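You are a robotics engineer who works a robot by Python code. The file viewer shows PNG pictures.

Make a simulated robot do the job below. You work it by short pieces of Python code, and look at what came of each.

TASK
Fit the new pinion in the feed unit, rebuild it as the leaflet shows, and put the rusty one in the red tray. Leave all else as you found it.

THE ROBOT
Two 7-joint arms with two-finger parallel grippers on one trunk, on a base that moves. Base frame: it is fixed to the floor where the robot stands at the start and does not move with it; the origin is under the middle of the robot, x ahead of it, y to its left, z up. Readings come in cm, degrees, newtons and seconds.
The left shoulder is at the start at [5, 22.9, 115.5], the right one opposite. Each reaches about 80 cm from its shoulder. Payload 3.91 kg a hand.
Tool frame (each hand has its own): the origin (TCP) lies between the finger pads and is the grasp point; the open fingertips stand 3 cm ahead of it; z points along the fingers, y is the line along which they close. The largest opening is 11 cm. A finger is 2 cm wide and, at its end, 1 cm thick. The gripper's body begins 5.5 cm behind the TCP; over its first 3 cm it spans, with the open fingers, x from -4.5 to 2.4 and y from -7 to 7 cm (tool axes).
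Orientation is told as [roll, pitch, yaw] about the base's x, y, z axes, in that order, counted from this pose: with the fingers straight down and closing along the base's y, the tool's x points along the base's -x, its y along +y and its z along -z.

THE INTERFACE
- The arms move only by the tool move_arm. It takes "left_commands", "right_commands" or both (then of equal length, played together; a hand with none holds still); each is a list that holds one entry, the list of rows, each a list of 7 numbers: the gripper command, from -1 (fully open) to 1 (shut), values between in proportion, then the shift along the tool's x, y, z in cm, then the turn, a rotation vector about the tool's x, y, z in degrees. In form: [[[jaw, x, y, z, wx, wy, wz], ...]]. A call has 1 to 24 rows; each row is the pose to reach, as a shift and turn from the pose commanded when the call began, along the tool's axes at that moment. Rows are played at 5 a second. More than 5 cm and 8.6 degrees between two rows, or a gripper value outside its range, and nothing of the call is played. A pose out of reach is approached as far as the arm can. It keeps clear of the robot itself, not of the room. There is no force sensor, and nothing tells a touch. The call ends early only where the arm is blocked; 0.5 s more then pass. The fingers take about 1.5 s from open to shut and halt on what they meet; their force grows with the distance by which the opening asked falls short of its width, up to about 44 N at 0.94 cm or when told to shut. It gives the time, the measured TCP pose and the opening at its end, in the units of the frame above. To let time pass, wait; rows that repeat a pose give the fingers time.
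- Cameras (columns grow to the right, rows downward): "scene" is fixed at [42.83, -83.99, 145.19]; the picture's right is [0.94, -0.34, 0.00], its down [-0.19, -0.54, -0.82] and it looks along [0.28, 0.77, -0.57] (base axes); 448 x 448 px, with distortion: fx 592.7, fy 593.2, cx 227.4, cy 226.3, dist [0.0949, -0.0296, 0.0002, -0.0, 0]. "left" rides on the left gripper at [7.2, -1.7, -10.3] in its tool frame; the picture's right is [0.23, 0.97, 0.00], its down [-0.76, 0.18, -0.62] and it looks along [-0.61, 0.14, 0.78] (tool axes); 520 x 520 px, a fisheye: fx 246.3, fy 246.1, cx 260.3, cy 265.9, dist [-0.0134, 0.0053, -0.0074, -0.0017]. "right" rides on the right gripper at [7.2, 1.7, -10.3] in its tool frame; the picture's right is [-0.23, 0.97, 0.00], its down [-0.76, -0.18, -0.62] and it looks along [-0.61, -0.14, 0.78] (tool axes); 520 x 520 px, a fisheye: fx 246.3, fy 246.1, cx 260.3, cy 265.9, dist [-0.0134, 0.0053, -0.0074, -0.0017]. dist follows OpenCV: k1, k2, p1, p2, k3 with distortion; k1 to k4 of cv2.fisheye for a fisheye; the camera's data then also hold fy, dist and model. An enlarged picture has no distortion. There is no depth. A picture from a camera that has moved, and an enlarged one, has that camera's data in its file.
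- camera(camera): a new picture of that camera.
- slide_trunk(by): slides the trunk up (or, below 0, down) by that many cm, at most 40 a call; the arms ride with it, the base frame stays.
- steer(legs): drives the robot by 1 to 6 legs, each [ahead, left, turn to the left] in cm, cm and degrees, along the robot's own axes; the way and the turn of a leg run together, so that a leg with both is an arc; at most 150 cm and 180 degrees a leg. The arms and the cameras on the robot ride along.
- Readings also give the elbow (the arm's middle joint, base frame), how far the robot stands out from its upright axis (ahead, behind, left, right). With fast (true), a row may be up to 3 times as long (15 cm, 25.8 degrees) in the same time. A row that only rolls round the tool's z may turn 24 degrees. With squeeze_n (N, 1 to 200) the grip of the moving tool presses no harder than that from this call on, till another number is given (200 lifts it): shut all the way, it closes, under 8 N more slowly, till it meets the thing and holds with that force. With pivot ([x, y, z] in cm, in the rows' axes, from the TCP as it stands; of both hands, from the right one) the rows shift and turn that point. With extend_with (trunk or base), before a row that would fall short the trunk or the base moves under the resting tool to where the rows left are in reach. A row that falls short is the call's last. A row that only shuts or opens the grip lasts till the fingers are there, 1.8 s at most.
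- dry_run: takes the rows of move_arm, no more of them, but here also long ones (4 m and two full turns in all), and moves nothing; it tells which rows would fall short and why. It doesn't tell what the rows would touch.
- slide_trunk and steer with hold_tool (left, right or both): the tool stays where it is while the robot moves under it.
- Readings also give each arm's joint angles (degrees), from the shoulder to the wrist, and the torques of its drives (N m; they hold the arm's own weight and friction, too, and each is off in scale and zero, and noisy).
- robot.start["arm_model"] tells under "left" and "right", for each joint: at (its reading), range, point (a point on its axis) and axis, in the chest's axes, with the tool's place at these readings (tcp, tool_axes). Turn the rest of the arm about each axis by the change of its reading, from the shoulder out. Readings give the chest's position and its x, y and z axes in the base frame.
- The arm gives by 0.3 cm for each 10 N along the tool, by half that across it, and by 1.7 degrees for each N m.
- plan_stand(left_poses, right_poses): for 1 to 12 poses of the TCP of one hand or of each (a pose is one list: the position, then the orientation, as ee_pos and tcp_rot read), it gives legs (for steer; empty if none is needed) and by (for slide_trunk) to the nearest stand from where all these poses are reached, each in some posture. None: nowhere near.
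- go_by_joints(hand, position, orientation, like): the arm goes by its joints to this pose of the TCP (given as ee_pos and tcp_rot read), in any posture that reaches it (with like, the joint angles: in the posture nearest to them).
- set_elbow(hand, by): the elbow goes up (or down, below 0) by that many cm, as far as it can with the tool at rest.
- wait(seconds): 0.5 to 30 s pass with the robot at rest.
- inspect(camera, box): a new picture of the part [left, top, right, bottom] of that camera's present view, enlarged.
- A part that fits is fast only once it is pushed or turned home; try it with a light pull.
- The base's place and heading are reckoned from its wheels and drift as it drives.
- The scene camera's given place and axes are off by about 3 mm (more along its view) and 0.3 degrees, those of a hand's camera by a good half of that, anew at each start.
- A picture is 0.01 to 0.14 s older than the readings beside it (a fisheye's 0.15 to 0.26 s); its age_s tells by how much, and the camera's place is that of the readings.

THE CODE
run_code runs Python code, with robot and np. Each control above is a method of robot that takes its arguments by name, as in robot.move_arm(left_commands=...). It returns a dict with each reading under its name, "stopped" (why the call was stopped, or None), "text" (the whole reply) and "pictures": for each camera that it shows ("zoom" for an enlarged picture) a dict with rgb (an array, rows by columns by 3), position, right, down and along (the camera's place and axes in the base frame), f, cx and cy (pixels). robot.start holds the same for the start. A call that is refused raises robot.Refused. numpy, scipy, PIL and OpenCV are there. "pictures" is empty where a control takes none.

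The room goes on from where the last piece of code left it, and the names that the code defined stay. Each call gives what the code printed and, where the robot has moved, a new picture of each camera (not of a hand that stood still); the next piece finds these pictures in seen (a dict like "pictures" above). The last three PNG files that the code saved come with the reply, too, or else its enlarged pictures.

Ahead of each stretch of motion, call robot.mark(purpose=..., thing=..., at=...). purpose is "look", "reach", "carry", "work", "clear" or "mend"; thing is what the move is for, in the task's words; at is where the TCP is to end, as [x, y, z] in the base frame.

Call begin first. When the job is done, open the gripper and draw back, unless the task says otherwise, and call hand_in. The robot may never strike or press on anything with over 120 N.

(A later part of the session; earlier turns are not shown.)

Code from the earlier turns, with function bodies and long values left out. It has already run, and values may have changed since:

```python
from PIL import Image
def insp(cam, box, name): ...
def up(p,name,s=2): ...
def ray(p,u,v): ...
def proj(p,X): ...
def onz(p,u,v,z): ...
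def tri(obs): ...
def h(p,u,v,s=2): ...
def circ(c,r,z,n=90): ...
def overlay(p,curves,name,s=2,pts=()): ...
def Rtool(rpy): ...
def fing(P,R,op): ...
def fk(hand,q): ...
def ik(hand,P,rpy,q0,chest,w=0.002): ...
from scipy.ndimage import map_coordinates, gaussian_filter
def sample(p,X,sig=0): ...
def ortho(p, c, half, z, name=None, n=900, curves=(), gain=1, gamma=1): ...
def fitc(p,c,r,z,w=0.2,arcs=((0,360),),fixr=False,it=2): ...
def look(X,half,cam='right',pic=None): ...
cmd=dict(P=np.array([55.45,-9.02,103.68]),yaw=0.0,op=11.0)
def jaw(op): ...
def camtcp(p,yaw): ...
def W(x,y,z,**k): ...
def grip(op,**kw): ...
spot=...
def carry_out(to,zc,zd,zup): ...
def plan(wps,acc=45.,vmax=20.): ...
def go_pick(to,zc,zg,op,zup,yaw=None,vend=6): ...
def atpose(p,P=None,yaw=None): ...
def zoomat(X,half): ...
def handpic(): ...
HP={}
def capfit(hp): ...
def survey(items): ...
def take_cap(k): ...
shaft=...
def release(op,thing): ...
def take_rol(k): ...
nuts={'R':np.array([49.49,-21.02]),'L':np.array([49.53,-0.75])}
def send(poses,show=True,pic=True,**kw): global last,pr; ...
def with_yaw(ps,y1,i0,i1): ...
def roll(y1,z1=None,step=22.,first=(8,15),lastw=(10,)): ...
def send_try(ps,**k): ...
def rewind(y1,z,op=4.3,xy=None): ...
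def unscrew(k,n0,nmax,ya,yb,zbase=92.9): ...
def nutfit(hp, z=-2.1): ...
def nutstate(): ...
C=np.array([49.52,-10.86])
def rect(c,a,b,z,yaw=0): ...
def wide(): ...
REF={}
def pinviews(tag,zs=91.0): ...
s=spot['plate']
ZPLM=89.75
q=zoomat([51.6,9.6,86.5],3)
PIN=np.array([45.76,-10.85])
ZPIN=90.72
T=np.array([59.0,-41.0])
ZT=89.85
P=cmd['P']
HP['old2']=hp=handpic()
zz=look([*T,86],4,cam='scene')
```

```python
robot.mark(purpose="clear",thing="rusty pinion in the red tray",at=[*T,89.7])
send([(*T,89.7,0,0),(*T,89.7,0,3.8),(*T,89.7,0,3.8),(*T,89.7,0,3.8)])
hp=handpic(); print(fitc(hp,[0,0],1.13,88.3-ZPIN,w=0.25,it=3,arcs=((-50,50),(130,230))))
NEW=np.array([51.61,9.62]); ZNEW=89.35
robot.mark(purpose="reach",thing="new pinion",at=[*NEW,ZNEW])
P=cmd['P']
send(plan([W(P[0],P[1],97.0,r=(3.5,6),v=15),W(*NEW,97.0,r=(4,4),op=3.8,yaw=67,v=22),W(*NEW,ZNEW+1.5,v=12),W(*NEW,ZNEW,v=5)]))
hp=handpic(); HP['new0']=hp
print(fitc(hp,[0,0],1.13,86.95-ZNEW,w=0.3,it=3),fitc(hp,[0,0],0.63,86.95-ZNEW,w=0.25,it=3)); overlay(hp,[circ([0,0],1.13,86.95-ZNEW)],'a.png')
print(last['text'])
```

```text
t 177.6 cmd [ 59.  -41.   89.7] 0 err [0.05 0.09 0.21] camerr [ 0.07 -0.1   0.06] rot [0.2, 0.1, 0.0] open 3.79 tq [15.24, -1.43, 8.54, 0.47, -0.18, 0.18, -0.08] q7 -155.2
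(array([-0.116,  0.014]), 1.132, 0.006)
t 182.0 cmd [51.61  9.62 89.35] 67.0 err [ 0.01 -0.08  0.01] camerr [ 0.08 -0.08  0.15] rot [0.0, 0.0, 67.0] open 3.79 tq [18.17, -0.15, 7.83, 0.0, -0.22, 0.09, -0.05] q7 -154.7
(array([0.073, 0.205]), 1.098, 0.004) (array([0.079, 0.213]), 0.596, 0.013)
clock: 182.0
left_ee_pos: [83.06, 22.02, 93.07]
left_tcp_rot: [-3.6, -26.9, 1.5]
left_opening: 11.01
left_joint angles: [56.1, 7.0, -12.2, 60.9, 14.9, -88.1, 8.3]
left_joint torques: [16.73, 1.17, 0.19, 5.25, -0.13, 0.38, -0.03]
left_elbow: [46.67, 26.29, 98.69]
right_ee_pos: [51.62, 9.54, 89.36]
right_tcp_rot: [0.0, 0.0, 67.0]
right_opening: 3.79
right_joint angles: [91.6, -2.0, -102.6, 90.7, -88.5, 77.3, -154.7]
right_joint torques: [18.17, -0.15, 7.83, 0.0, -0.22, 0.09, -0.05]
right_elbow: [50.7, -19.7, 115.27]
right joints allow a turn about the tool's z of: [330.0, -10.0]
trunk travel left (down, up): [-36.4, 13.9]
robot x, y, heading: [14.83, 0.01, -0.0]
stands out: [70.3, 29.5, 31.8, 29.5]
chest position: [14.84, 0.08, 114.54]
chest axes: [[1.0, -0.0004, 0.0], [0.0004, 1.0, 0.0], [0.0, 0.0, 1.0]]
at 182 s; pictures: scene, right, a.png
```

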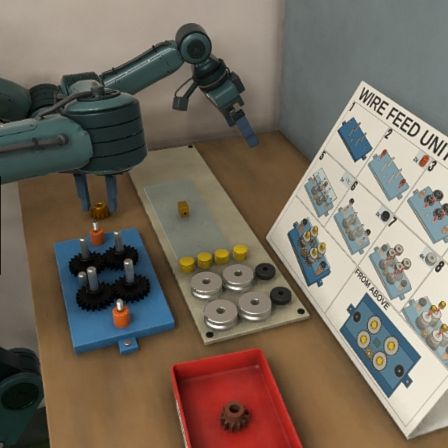

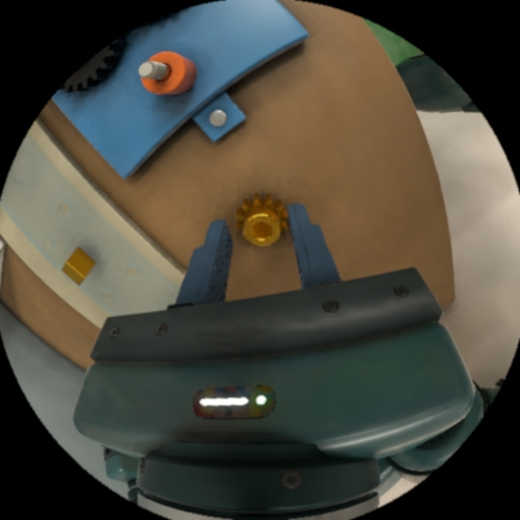

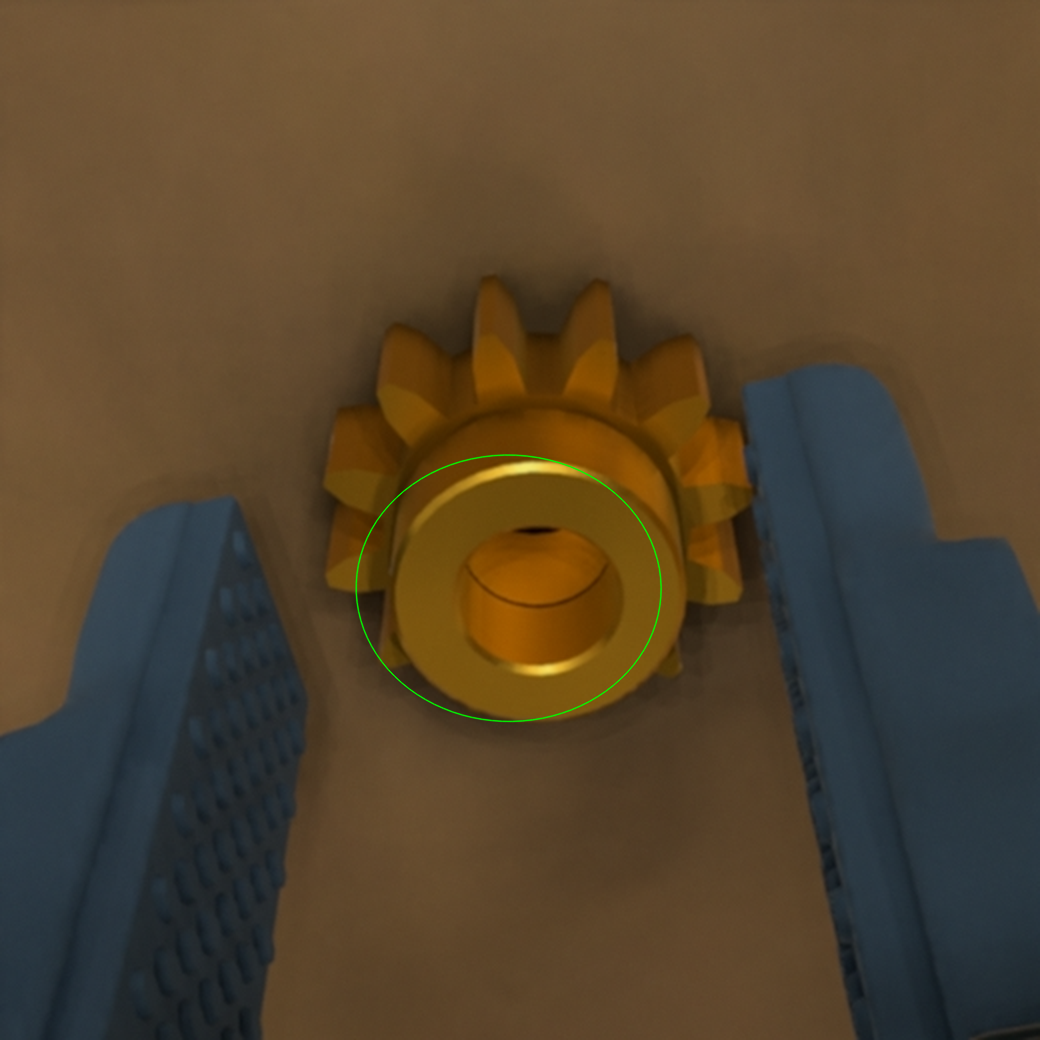

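```python
NEW2=NEW+[-0.12,0.18]
robot.mark(purpose="reach",thing="new pinion",at=[*NEW2,ZNEW-0.05])
send([(*NEW2,ZNEW-0.05,67,3.8),(*NEW2,ZNEW-0.05,67,0)])
hp=handpic(); HP['new1']=hp
print(fitc(hp,[0,0],1.1,-2.4,w=0.2,it=3,arcs=((-50,50),(130,230))),fitc(hp,[0,0],0.63,-2.4,w=0.2,it=3))
PIN=np.array([45.73,-10.88]); ZH=94.6
robot.mark(purpose="carry",thing="new pinion to its shaft",at=[*PIN,ZH])
P=cmd['P']
send(plan([W(P[0],P[1],98.0,r=(3.5,4),v=14),W(*PIN,98.0,r=(2.2,1.0),yaw=60,v=18),W(*PIN,ZH,v=7)]))
hp=handpic(); HP['new2']=hp
print(fitc(hp,[0,0],1.1,-2.4,w=0.2,it=3,arcs=((-50,50),(130,230))),fitc(hp,[0,0],0.63,-2.4,w=0.2,it=3))
up(hp,'a.png')
ortho(hp,[0,0],2.6,-3.3,'b.png'); 
q=zoomat([*PIN,87.5],3); ortho(q,PIN,3,87.4,'c.png',gamma=0.6); print(fitc(q,PIN,0.45,88.2,w=0.25,it=3))
```

```text
t 182.8 cmd [51.49  9.8  89.3 ] 67 err [ 0.06 -0.09  0.23] camerr [ 0.16 -0.12  0.08] rot [0.0, 0.0, 67.0] open 2.18 tq [19.14, 0.64, 8.23, 0.54, -0.19, 0.21, 0.0] q7 -154.5
(array([0.032, 0.028]), 1.085, 0.006) (array([-0.006,  0.028]), 0.607, 0.027)
t 185.8 cmd [ 45.73 -10.88  94.6 ] 60.0 err [ 0.05  0.   -0.01] camerr [ 0.06 -0.02  0.1 ] rot [0.0, 0.0, 60.2] open 2.18 tq [16.35, -0.24, 7.62, 0.51, -0.07, 0.19, -0.04] q7 -147.4
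(array([-0.006,  0.03 ]), 1.125, 0.005) (array([0.037, 0.026]), 0.64, 0.012)
(array([ 45.798, -11.078]), 0.426, 0.017)
at 186 s; pictures: scene, right, a.png, b.png, c.png
```

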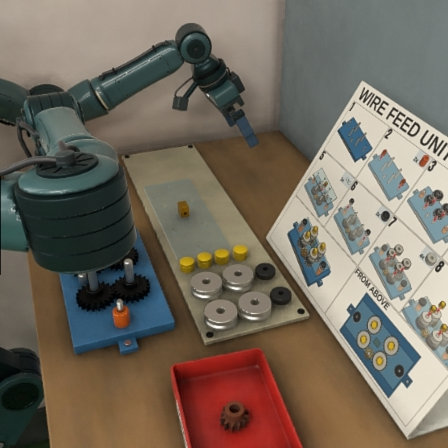

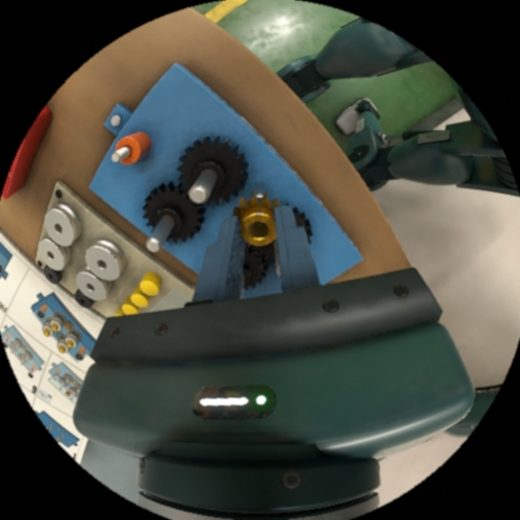

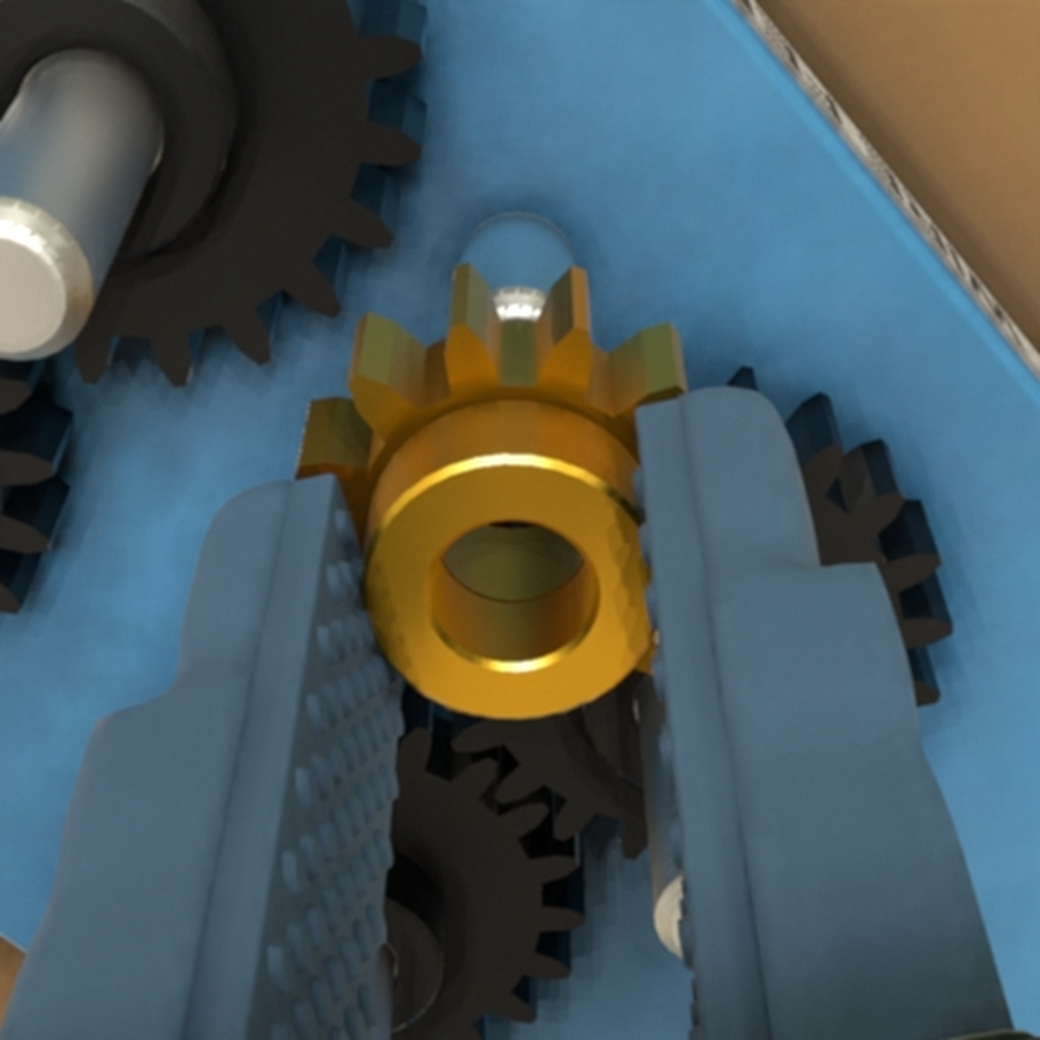

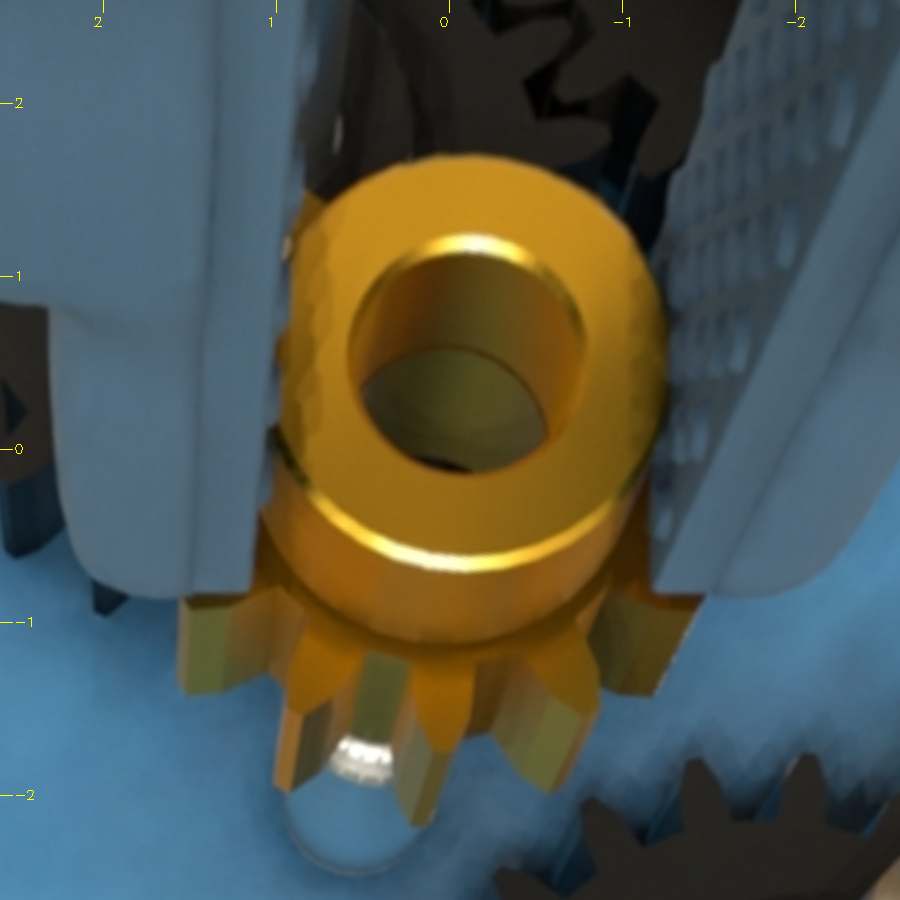

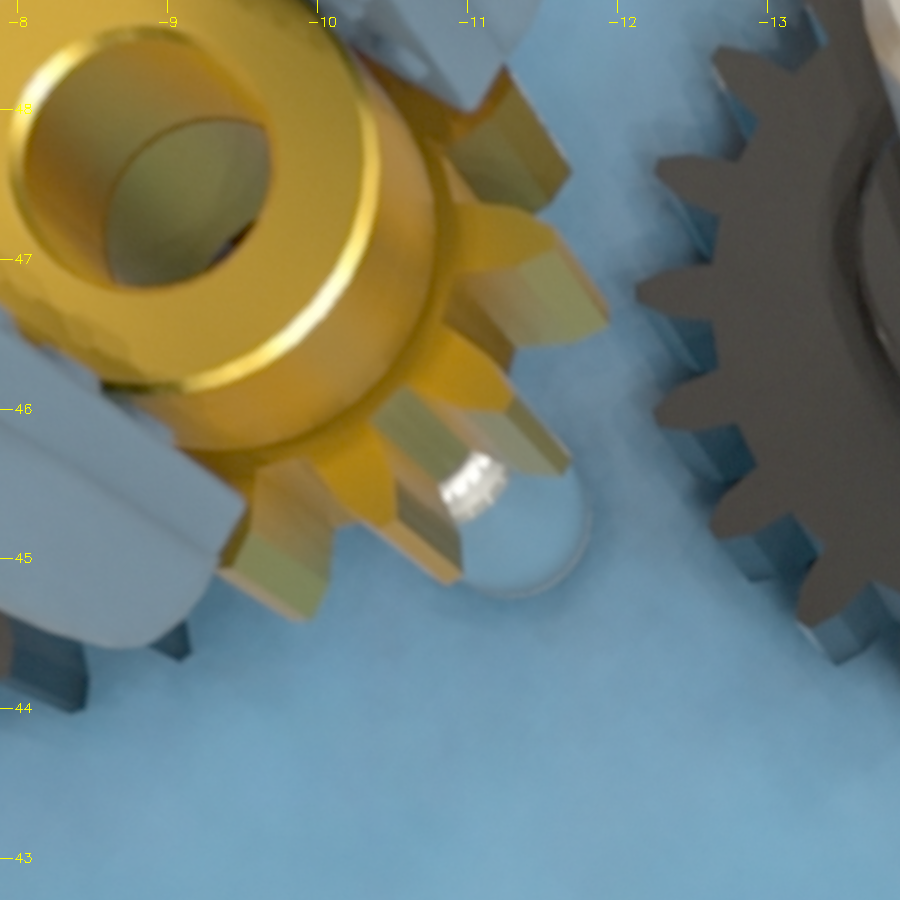

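```python
print('foot',fitc(q,PIN,0.57,86.2,w=0.25,it=3,arcs=((185,285),),fixr=True))
q2=zoomat([46.5,-11,87.5],6)
def gearcurve(c,n,ph,r0,r1,z):
    pts=[]
    for i in range(n):
        a=np.radians(ph+360*i/n); w=np.pi/n
        for da,r in ((-0.55*w,r0),(-0.45*w,(r0+r1)/2),(-0.12*w,r1),(0.12*w,r1),(0.45*w,(r0+r1)/2),(0.55*w,r0)):
            pts.append([c[0]+r*np.cos(a+da),c[1]+r*np.sin(a+da),z])
    return np.array(pts+pts[:1])
ortho(q2,[46.5,-11],6,87.4,'a.png',gamma=0.55,curves=[gearcurve(PIN,12,0,1.2,1.75,87.4),circ(shaft['A'],2.75,0),circ(shaft['B'],2.75,0)])
ortho(HP['old1'],[0,0],2.6,-3.33,'b.png',gamma=0.6,curves=[gearcurve([0.04,0],12,0,1.2,1.75,0)])
ortho(REF['hoverwide'],[46.5,-11],6,87.4,'c.png',gamma=0.55,curves=[gearcurve(PIN+[.13,.03],12,0,1.2,1.75,87.4)])
qA=zoomat([*shaft['A'],92],1.5); print('A top',fitc(qA,shaft['A'],0.43,92.05,w=0.12,it=3))
qA=zoomat([*shaft['C'],92],1.5); print('C top',fitc(qA,shaft['C'],0.43,92.05,w=0.12,it=3))
```

```text
foot (array([ 45.662, -10.884]), 0.57, 0.007)
A top (array([ 46.723, -14.849]), 0.438, 0.016)
C top (array([ 52.002, -14.947]), 0.447, 0.034)
at 186 s; pictures: a.png, b.png, c.png
```

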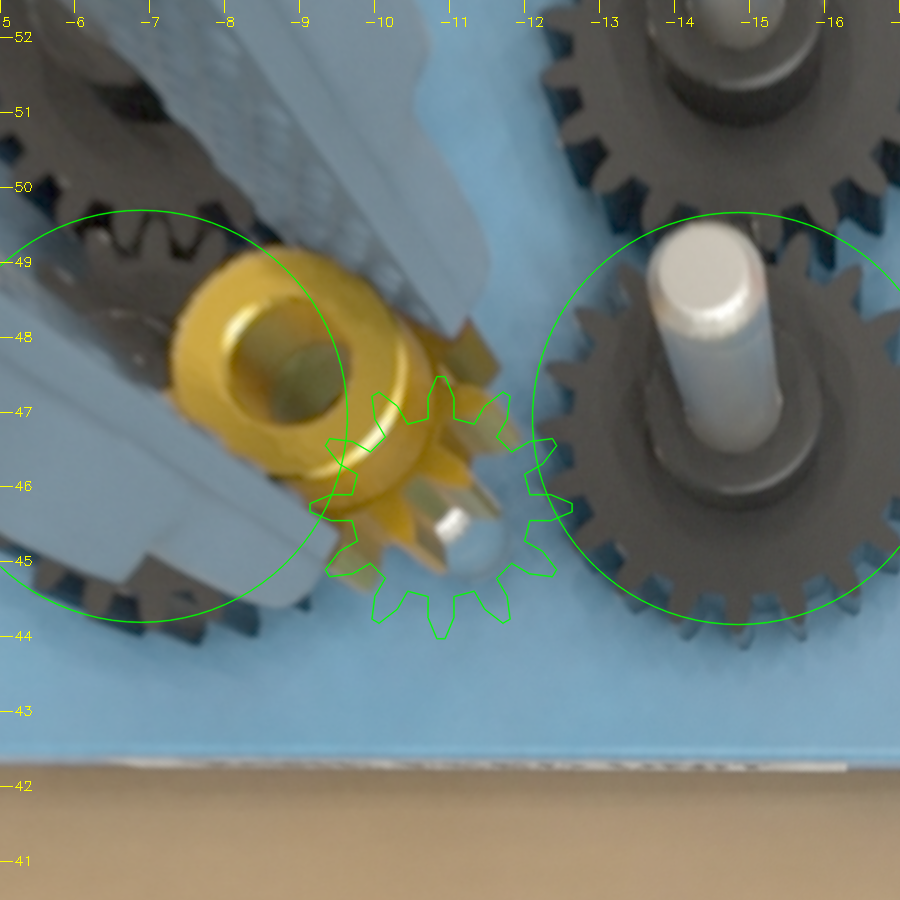

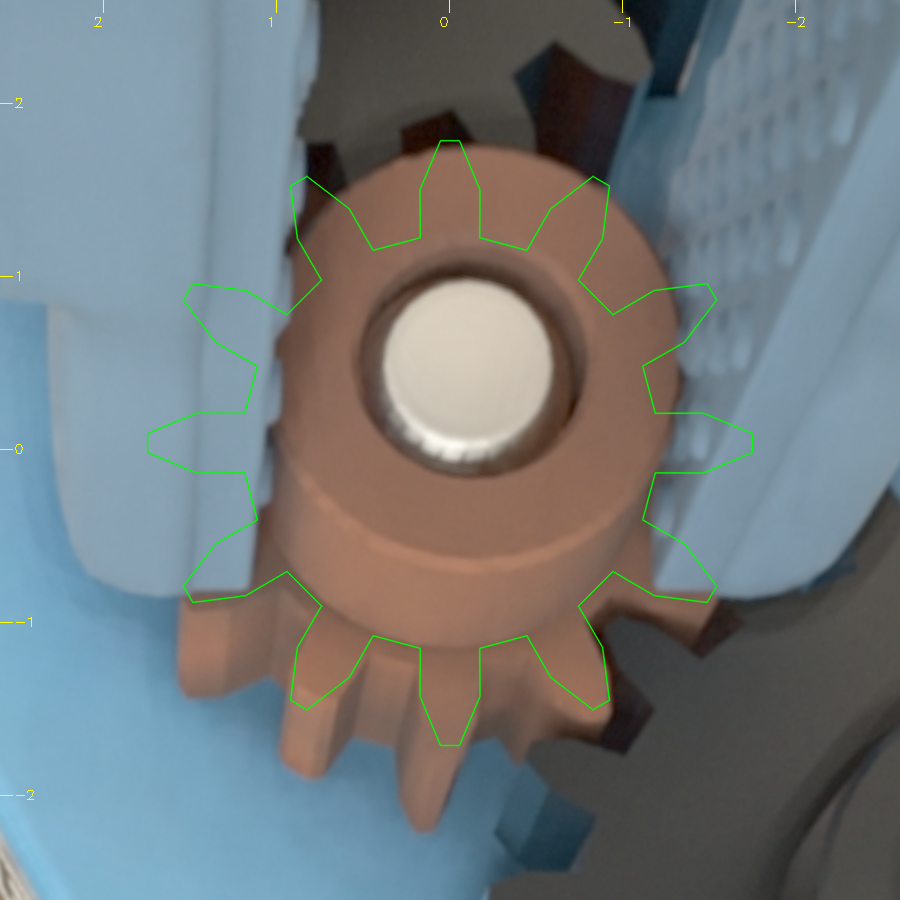

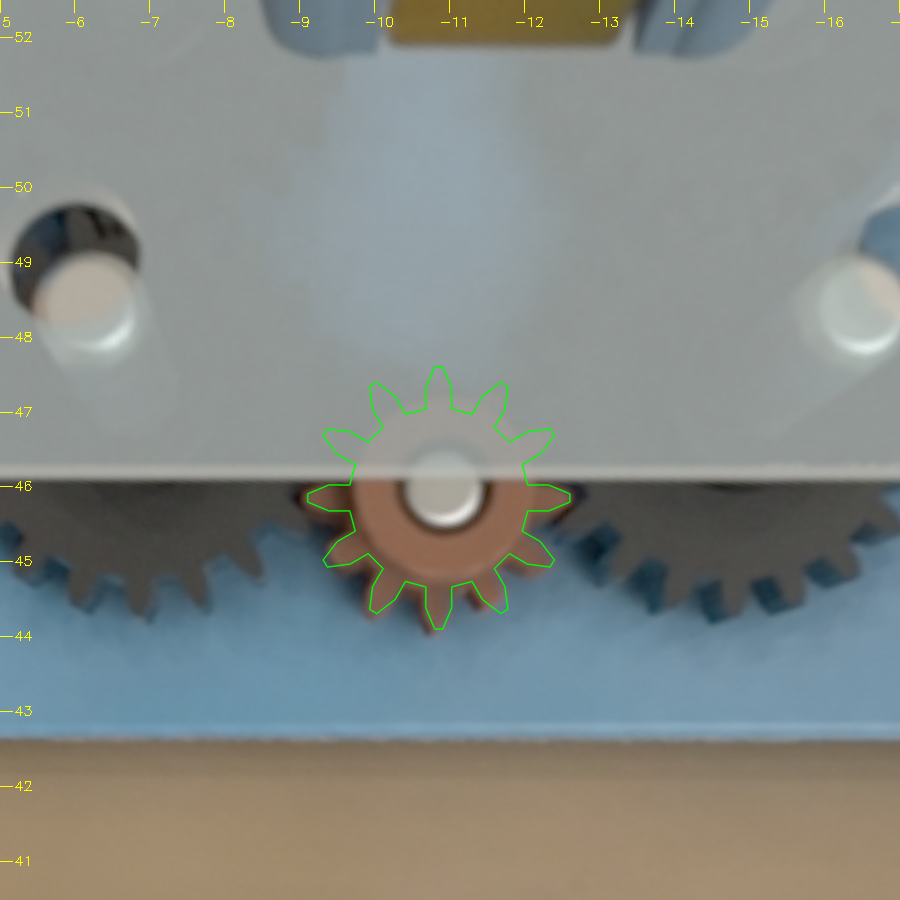

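```python
PIN=np.array([45.70,-10.90])
robot.mark(purpose="work",thing="fit the new pinion on its shaft",at=[*PIN,90.7])
send(plan([W(*PIN,93.2,yaw=59.3,v=5),W(*PIN,90.7,v=2.5)]))
hp=handpic(); HP['new3']=hp; up(hp,'a.png')
print(fitc(hp,[0,0],1.1,-2.4,w=0.2,it=3,arcs=((-50,50),(130,230))))
```

```text
t 187.4 cmd [ 45.7 -10.9  90.7] 59.3 err [0.02 0.   0.24] camerr [-0.02  0.13  0.28] rot [-0.1, -0.1, 59.1] open 2.18 tq [13.22, -1.11, 5.47, 0.24, -0.32, 0.06, -0.01] q7 -145.6
(array([-0.011,  0.034]), 1.121, 0.003)
at 187 s; pictures: scene, right, a.png
```

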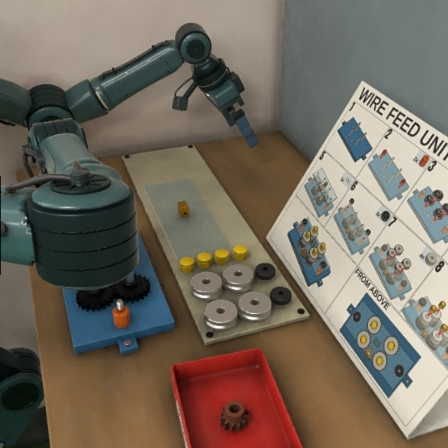

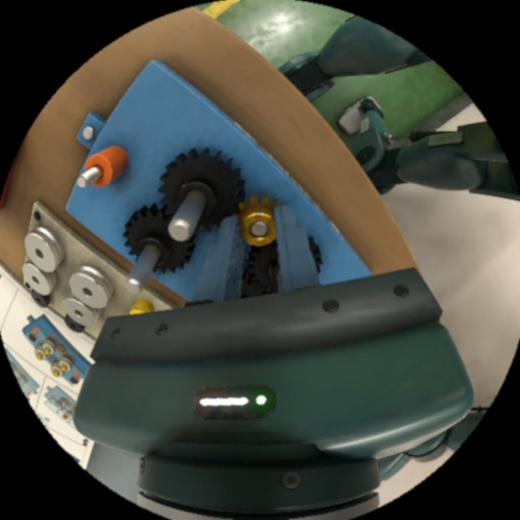

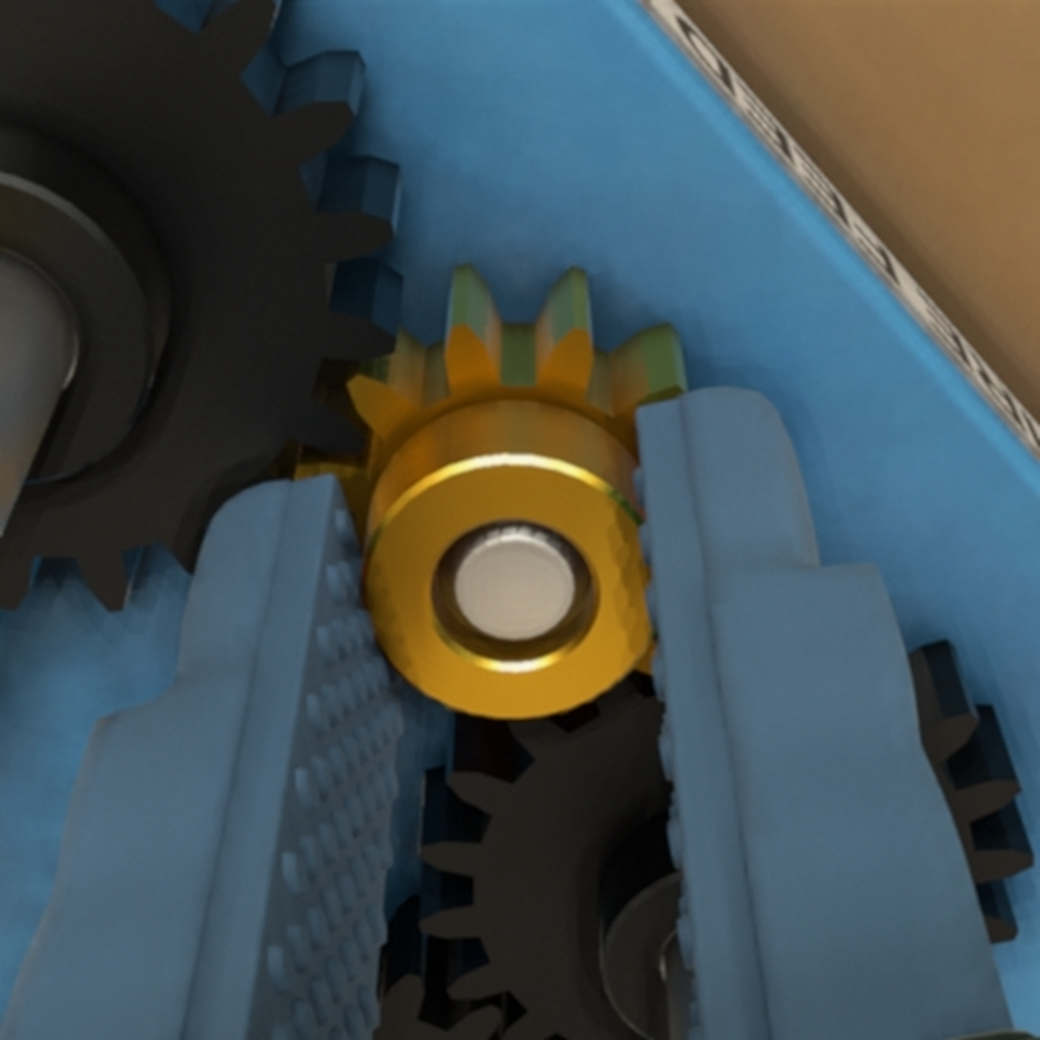

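```python
send([(*PIN,90.5,59.3,0),(*PIN,90.3,59.3,0)])
hp=handpic(); HP['new4']=hp
def crop(p,box=(130,90,390,380),s=3):
    im=Image.fromarray(p['rgb']).crop(box); return np.array(im.resize((im.width*s,im.height*s),Image.LANCZOS))
Image.fromarray(np.hstack([crop(HP[k],s=2) for k in ('old1','new3','new4')])).save('a.png')
for k in ('old1','new3','new4'): print(k,fitc(HP[k],[0,0],0.45,-2.5,w=0.15,it=3),fitc(HP[k],[0,0],1.11,-2.4,w=0.12,it=3,arcs=((-50,50),)))
```

```text
t 188.0 cmd [ 45.7 -10.9  90.3] 59.3 err [0.01 0.   0.64] camerr [-0.03  0.13  0.68] rot [-0.2, -0.1, 59.1] open 2.18 tq [9.49, -0.57, 2.85, -0.4, -0.65, -0.4, -0.09] q7 -145.6
old1 (array([0.017, 0.013]), 0.457, 0.004) (array([ 0.033, -0.002]), 1.109, 0.003)
new3 (array([0.011, 0.043]), 0.446, 0.003) (array([-0.005,  0.035]), 1.115, 0.004)
new4 (array([0.01 , 0.036]), 0.447, 0.003) (array([-0.004,  0.034]), 1.114, 0.004)
at 188 s; pictures: scene, a.png
```

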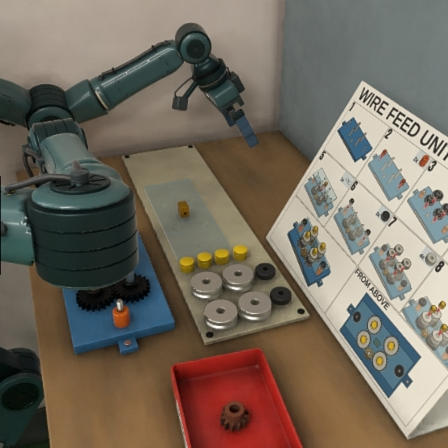

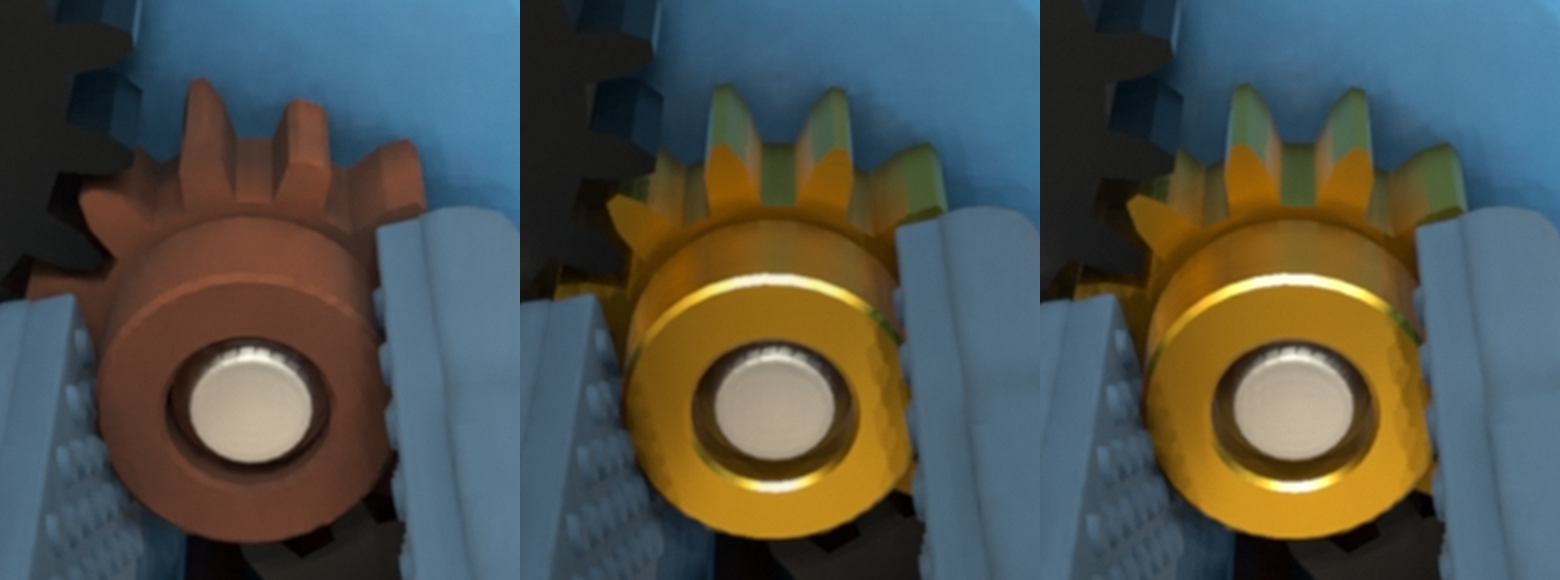

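```python
robot.mark(purpose="clear",thing="new pinion on its shaft",at=[*PIN,90.9])
send([(*PIN,90.9,59.3,0),(*PIN,90.9,59.3,3.3),(*PIN,90.9,59.3,3.3),(*PIN,90.9,59.3,3.3)])
s=spot['plate']; P=cmd['P']
robot.mark(purpose="reach",thing="clear plate, by its brass block",at=[*s,ZPLM])
send(plan([W(P[0],P[1],97.2,r=(1.4,3),v=10),W(*s,97.0,r=(5,3.5),op=3.8,yaw=0),W(*s,ZPLM+1.5,v=12),W(*s,ZPLM,v=5)]))
HP['pl4']=handpic()
Image.fromarray(np.hstack([crop(HP[k],s=2) for k in ('pl3','pl4')])).save('a.png')
zz=insp('scene',[55,215,165,335],'b.png'); up(zz,'b.png')
```

```text
t 189.1 cmd [ 45.7 -10.9  90.9] 59.3 err [ 0.04  0.04 -0.02] camerr [-0.03  0.05  0.1 ] rot [-0.2, -0.1, 59.1] open 3.28 tq [15.47, -0.03, 6.98, 1.27, -0.13, 0.17, -0.05] q7 -145.5
t 192.5 cmd [65.3   2.7  89.75] 0.0 err [0.06 0.   0.03] camerr [0.1  0.16 0.04] rot [0.0, -0.1, -0.2] open 3.78 tq [22.76, -0.3, 7.64, -0.03, -0.16, 0.18, -0.08] q7 -115.1
at 193 s; pictures: scene, right, a.png, b.png
```

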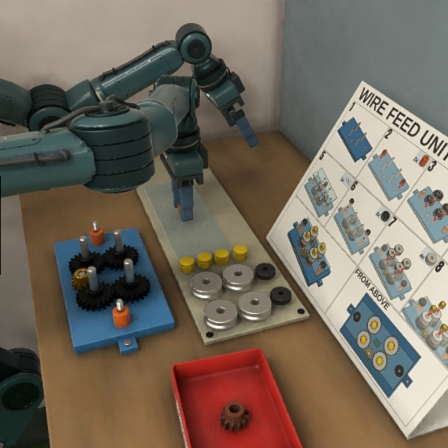

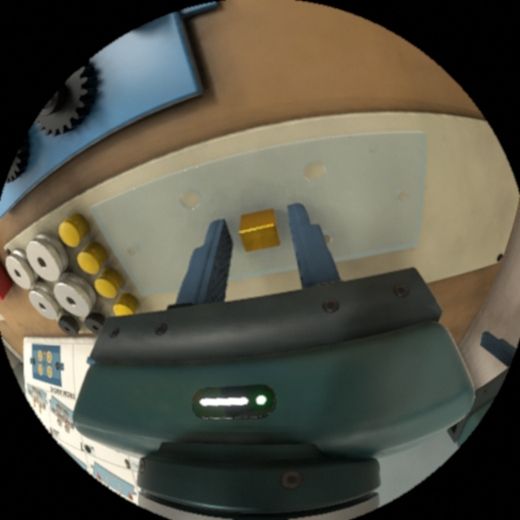

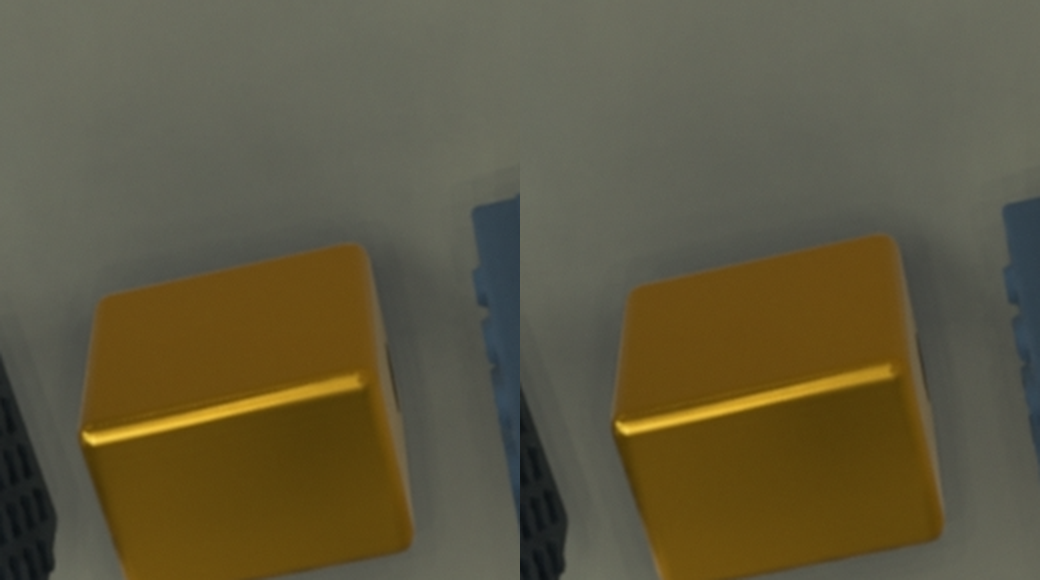

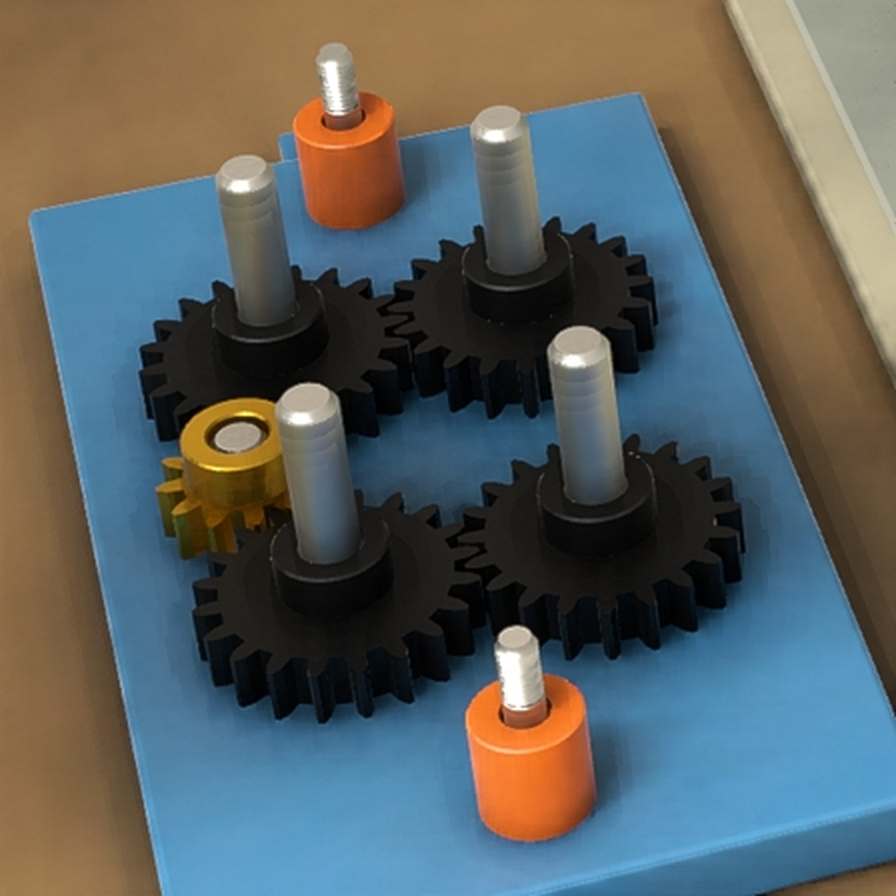

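```python
robot.mark(purpose="carry",thing="clear plate back over the pins",at=[*C,97.3])
grip(0); HP['pl5']=handpic()
P=cmd['P']
send(plan([W(P[0],P[1],97.8,r=(4,5),v=12),W(*C,97.8,r=(2,0.5),v=16),W(*C,97.3,v=4)]))
q=wide(); 
a=REF['hoverwide']['rgb'].astype(float).mean(2); b=q['rgb'].astype(float).mean(2)
def hp_(x): return np.clip(128+3*(x-gaussian_filter(x,12)),0,255)
Image.fromarray(np.stack([hp_(a),hp_(b),hp_(b)],-1).astype(np.uint8)).resize((1300,1300),Image.LANCZOS).save('a.png')
v2=pinviews('hover2',92.5)
for k in 'ABD':
    print(k,'top',[fitc(REF[t][k],shaft[k],0.43,92.05,w=0.15,it=3) for t in ('hover','hover2')])
    print(k,'hole',[fitc(REF[t][k],shaft[k],0.7,93.15,w=0.15,it=3) for t in ('hover','hover2')])
Image.fromarray(np.vstack([np.hstack([ortho(REF[t][k],{**shaft,**nuts}[k],1.6,93.15,n=350) for k in 'ABD']) for t in ('hover','hover2')])).save('b.png')
```

```text
t 193.3 cmd [65.3   2.7  89.75] 0.0 err [0.06 0.01 0.04] camerr [0.1  0.16 0.05] rot [0.1, -0.1, -0.2] open 2.12 tq [21.95, 0.3, 7.46, 0.12, -0.11, 0.18, -0.02] q7 -115.1
t 195.9 cmd [ 49.52 -10.86  97.3 ] 0.0 err [-0.07  0.07  0.11] camerr [-0.25  0.03  0.11] rot [0.1, -0.1, -0.2] open 2.12 tq [16.88, -1.09, 7.85, -0.45, -0.12, 0.16, -0.06] q7 -94.6
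A top [(array([ 47.024, -14.794]), 0.448, 0.005), (array([ 46.816, -14.923]), 0.439, 0.004)]
A hole [(array([ 47.019, -14.806]), 0.67, 0.006), (array([ 47.028, -14.762]), 0.667, 0.006)]
B top [(array([47.09 , -6.859]), 0.491, 0.018), (array([46.882, -7.081]), 0.461, 0.015)]
B hole [(array([47.013, -6.892]), 0.68, 0.009), (array([47.046, -6.905]), 0.662, 0.004)]
D top [(array([52.264, -6.884]), 0.479, 0.013), (array([52.133, -6.931]), 0.541, 0.047)]
D hole [(array([52.236, -6.886]), 0.674, 0.003), (array([52.191, -6.918]), 0.664, 0.003)]
at 196 s; pictures: scene, right, a.png, b.png
```

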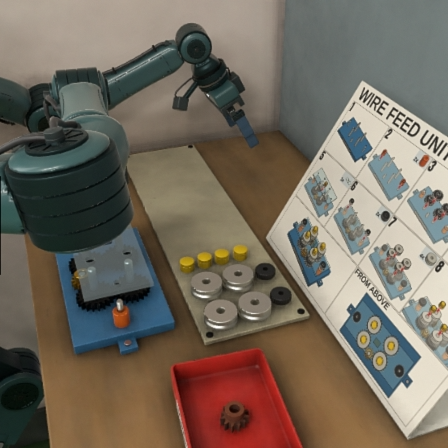

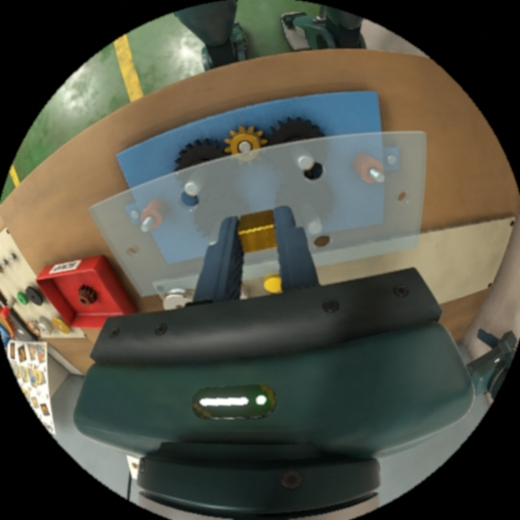

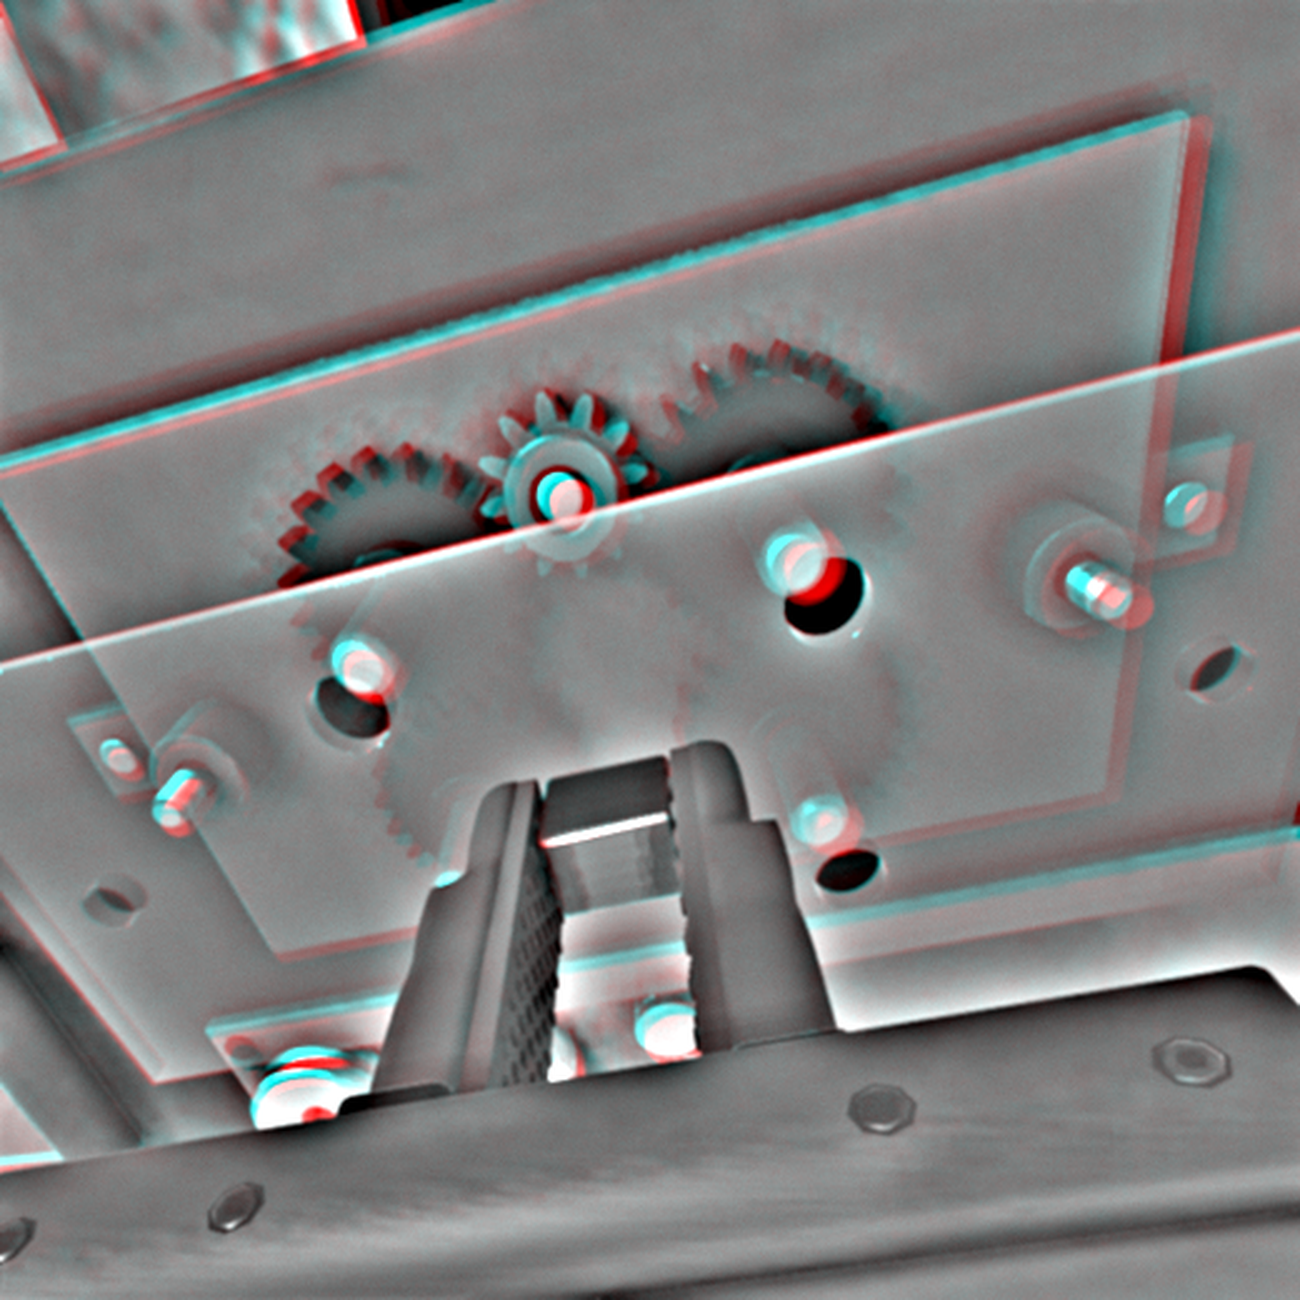

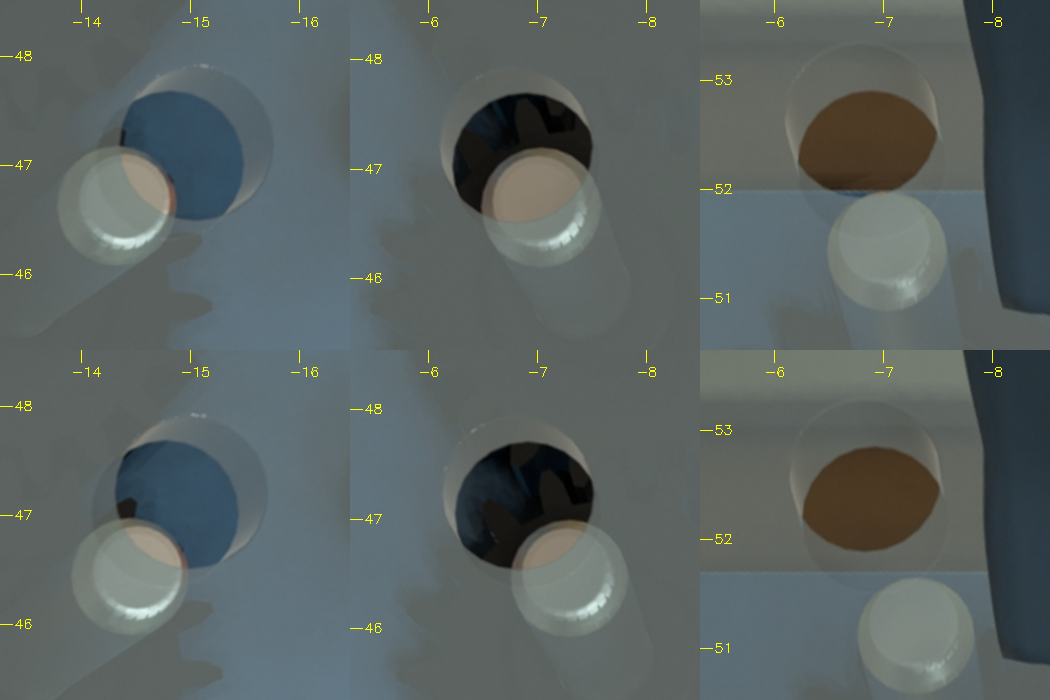

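```python
rw=robot.wait(seconds=0.5); print(rw['clock'],rw['right_ee_pos'],rw['right_tcp_rot'])
pr=robot.camera(camera='right')['pictures']['right']; print(camtcp(pr,0)-cmd['P'],pr['age_s'])
v2=pinviews('hover2',92.5)
for k in 'ABD':
    print(k,'top',[fitc(REF[t][k],shaft[k],0.43,92.05,w=0.15,it=3) for t in ('hover','hover2')])
Image.fromarray(np.vstack([np.hstack([ortho(REF[t][k],{**shaft,**nuts}[k],1.6,93.15,n=350) for k in 'ABD']) for t in ('hover','hover2')])).save('b.png')
```

```text
196.4 [49.45, -10.77, 97.42] [0.0, -0.1, -0.2]
[-0.24  0.06  0.12] 0.217
A top [(array([ 47.024, -14.794]), 0.448, 0.005), (array([ 47.065, -14.869]), 0.446, 0.003)]
B top [(array([47.09 , -6.859]), 0.491, 0.018), (array([47.062, -6.898]), 0.511, 0.015)]
D top [(array([52.264, -6.884]), 0.479, 0.013), (array([52.22 , -6.917]), 0.497, 0.024)]
at 196 s; pictures: scene, b.png
```

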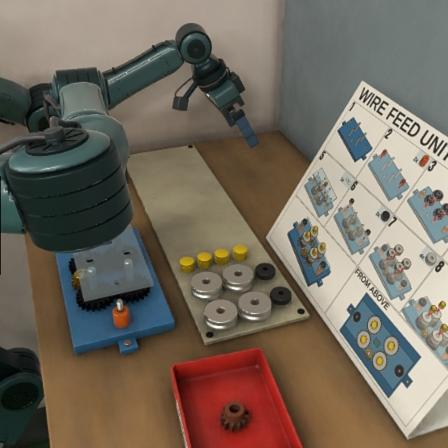

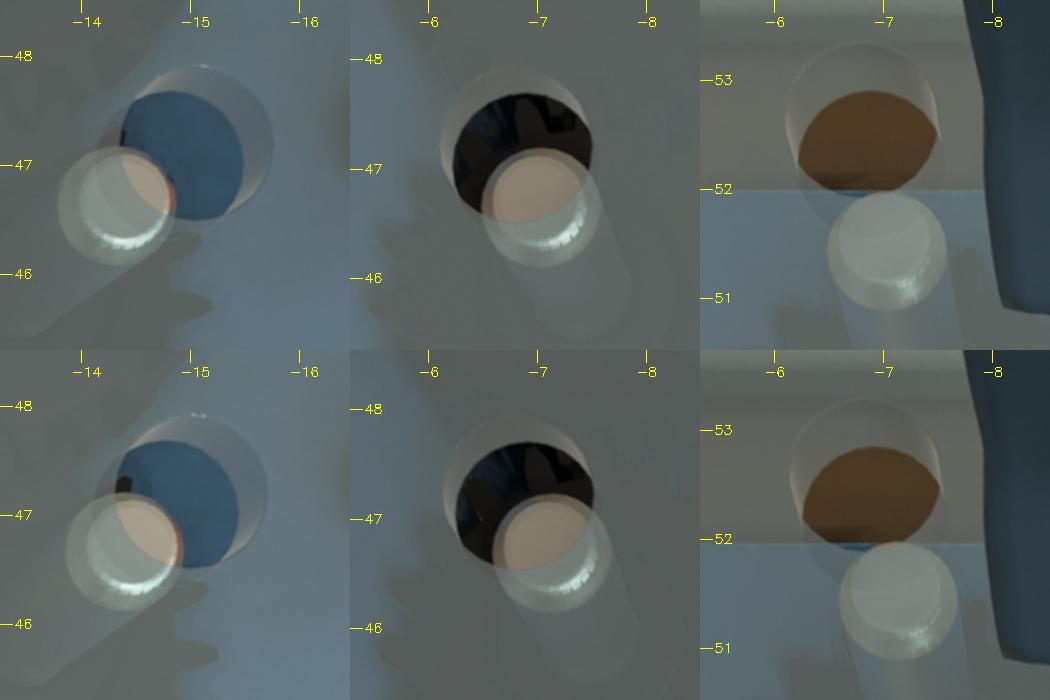

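```python
C2=C+[0.04,-0.05]
robot.mark(purpose="work",thing="fit the clear plate over the pins",at=[*C2,92.6])
send(plan([W(*C2,96.7,v=2.5),W(*C2,95.6,v=2),W(*C2,94.9,v=3.5),W(*C2,93.9,v=2.5),W(*C2,92.6,v=3)]))
q=wide(); up(q,'a.png')
zz=insp('scene',[90,275,150,335],'c.png'); up(zz,'c.png')
```

```text
t 198.7 cmd [ 49.56 -10.91  92.6 ] 0.0 err [ 0.1  -0.09  0.38] camerr [-0.01 -0.01  0.31] rot [0.1, 0.0, -0.2] open 2.12 tq [15.97, -0.71, 6.42, -1.08, -1.02, 0.07, -0.01] q7 -94.1
at 199 s; pictures: scene, right, a.png, c.png
```

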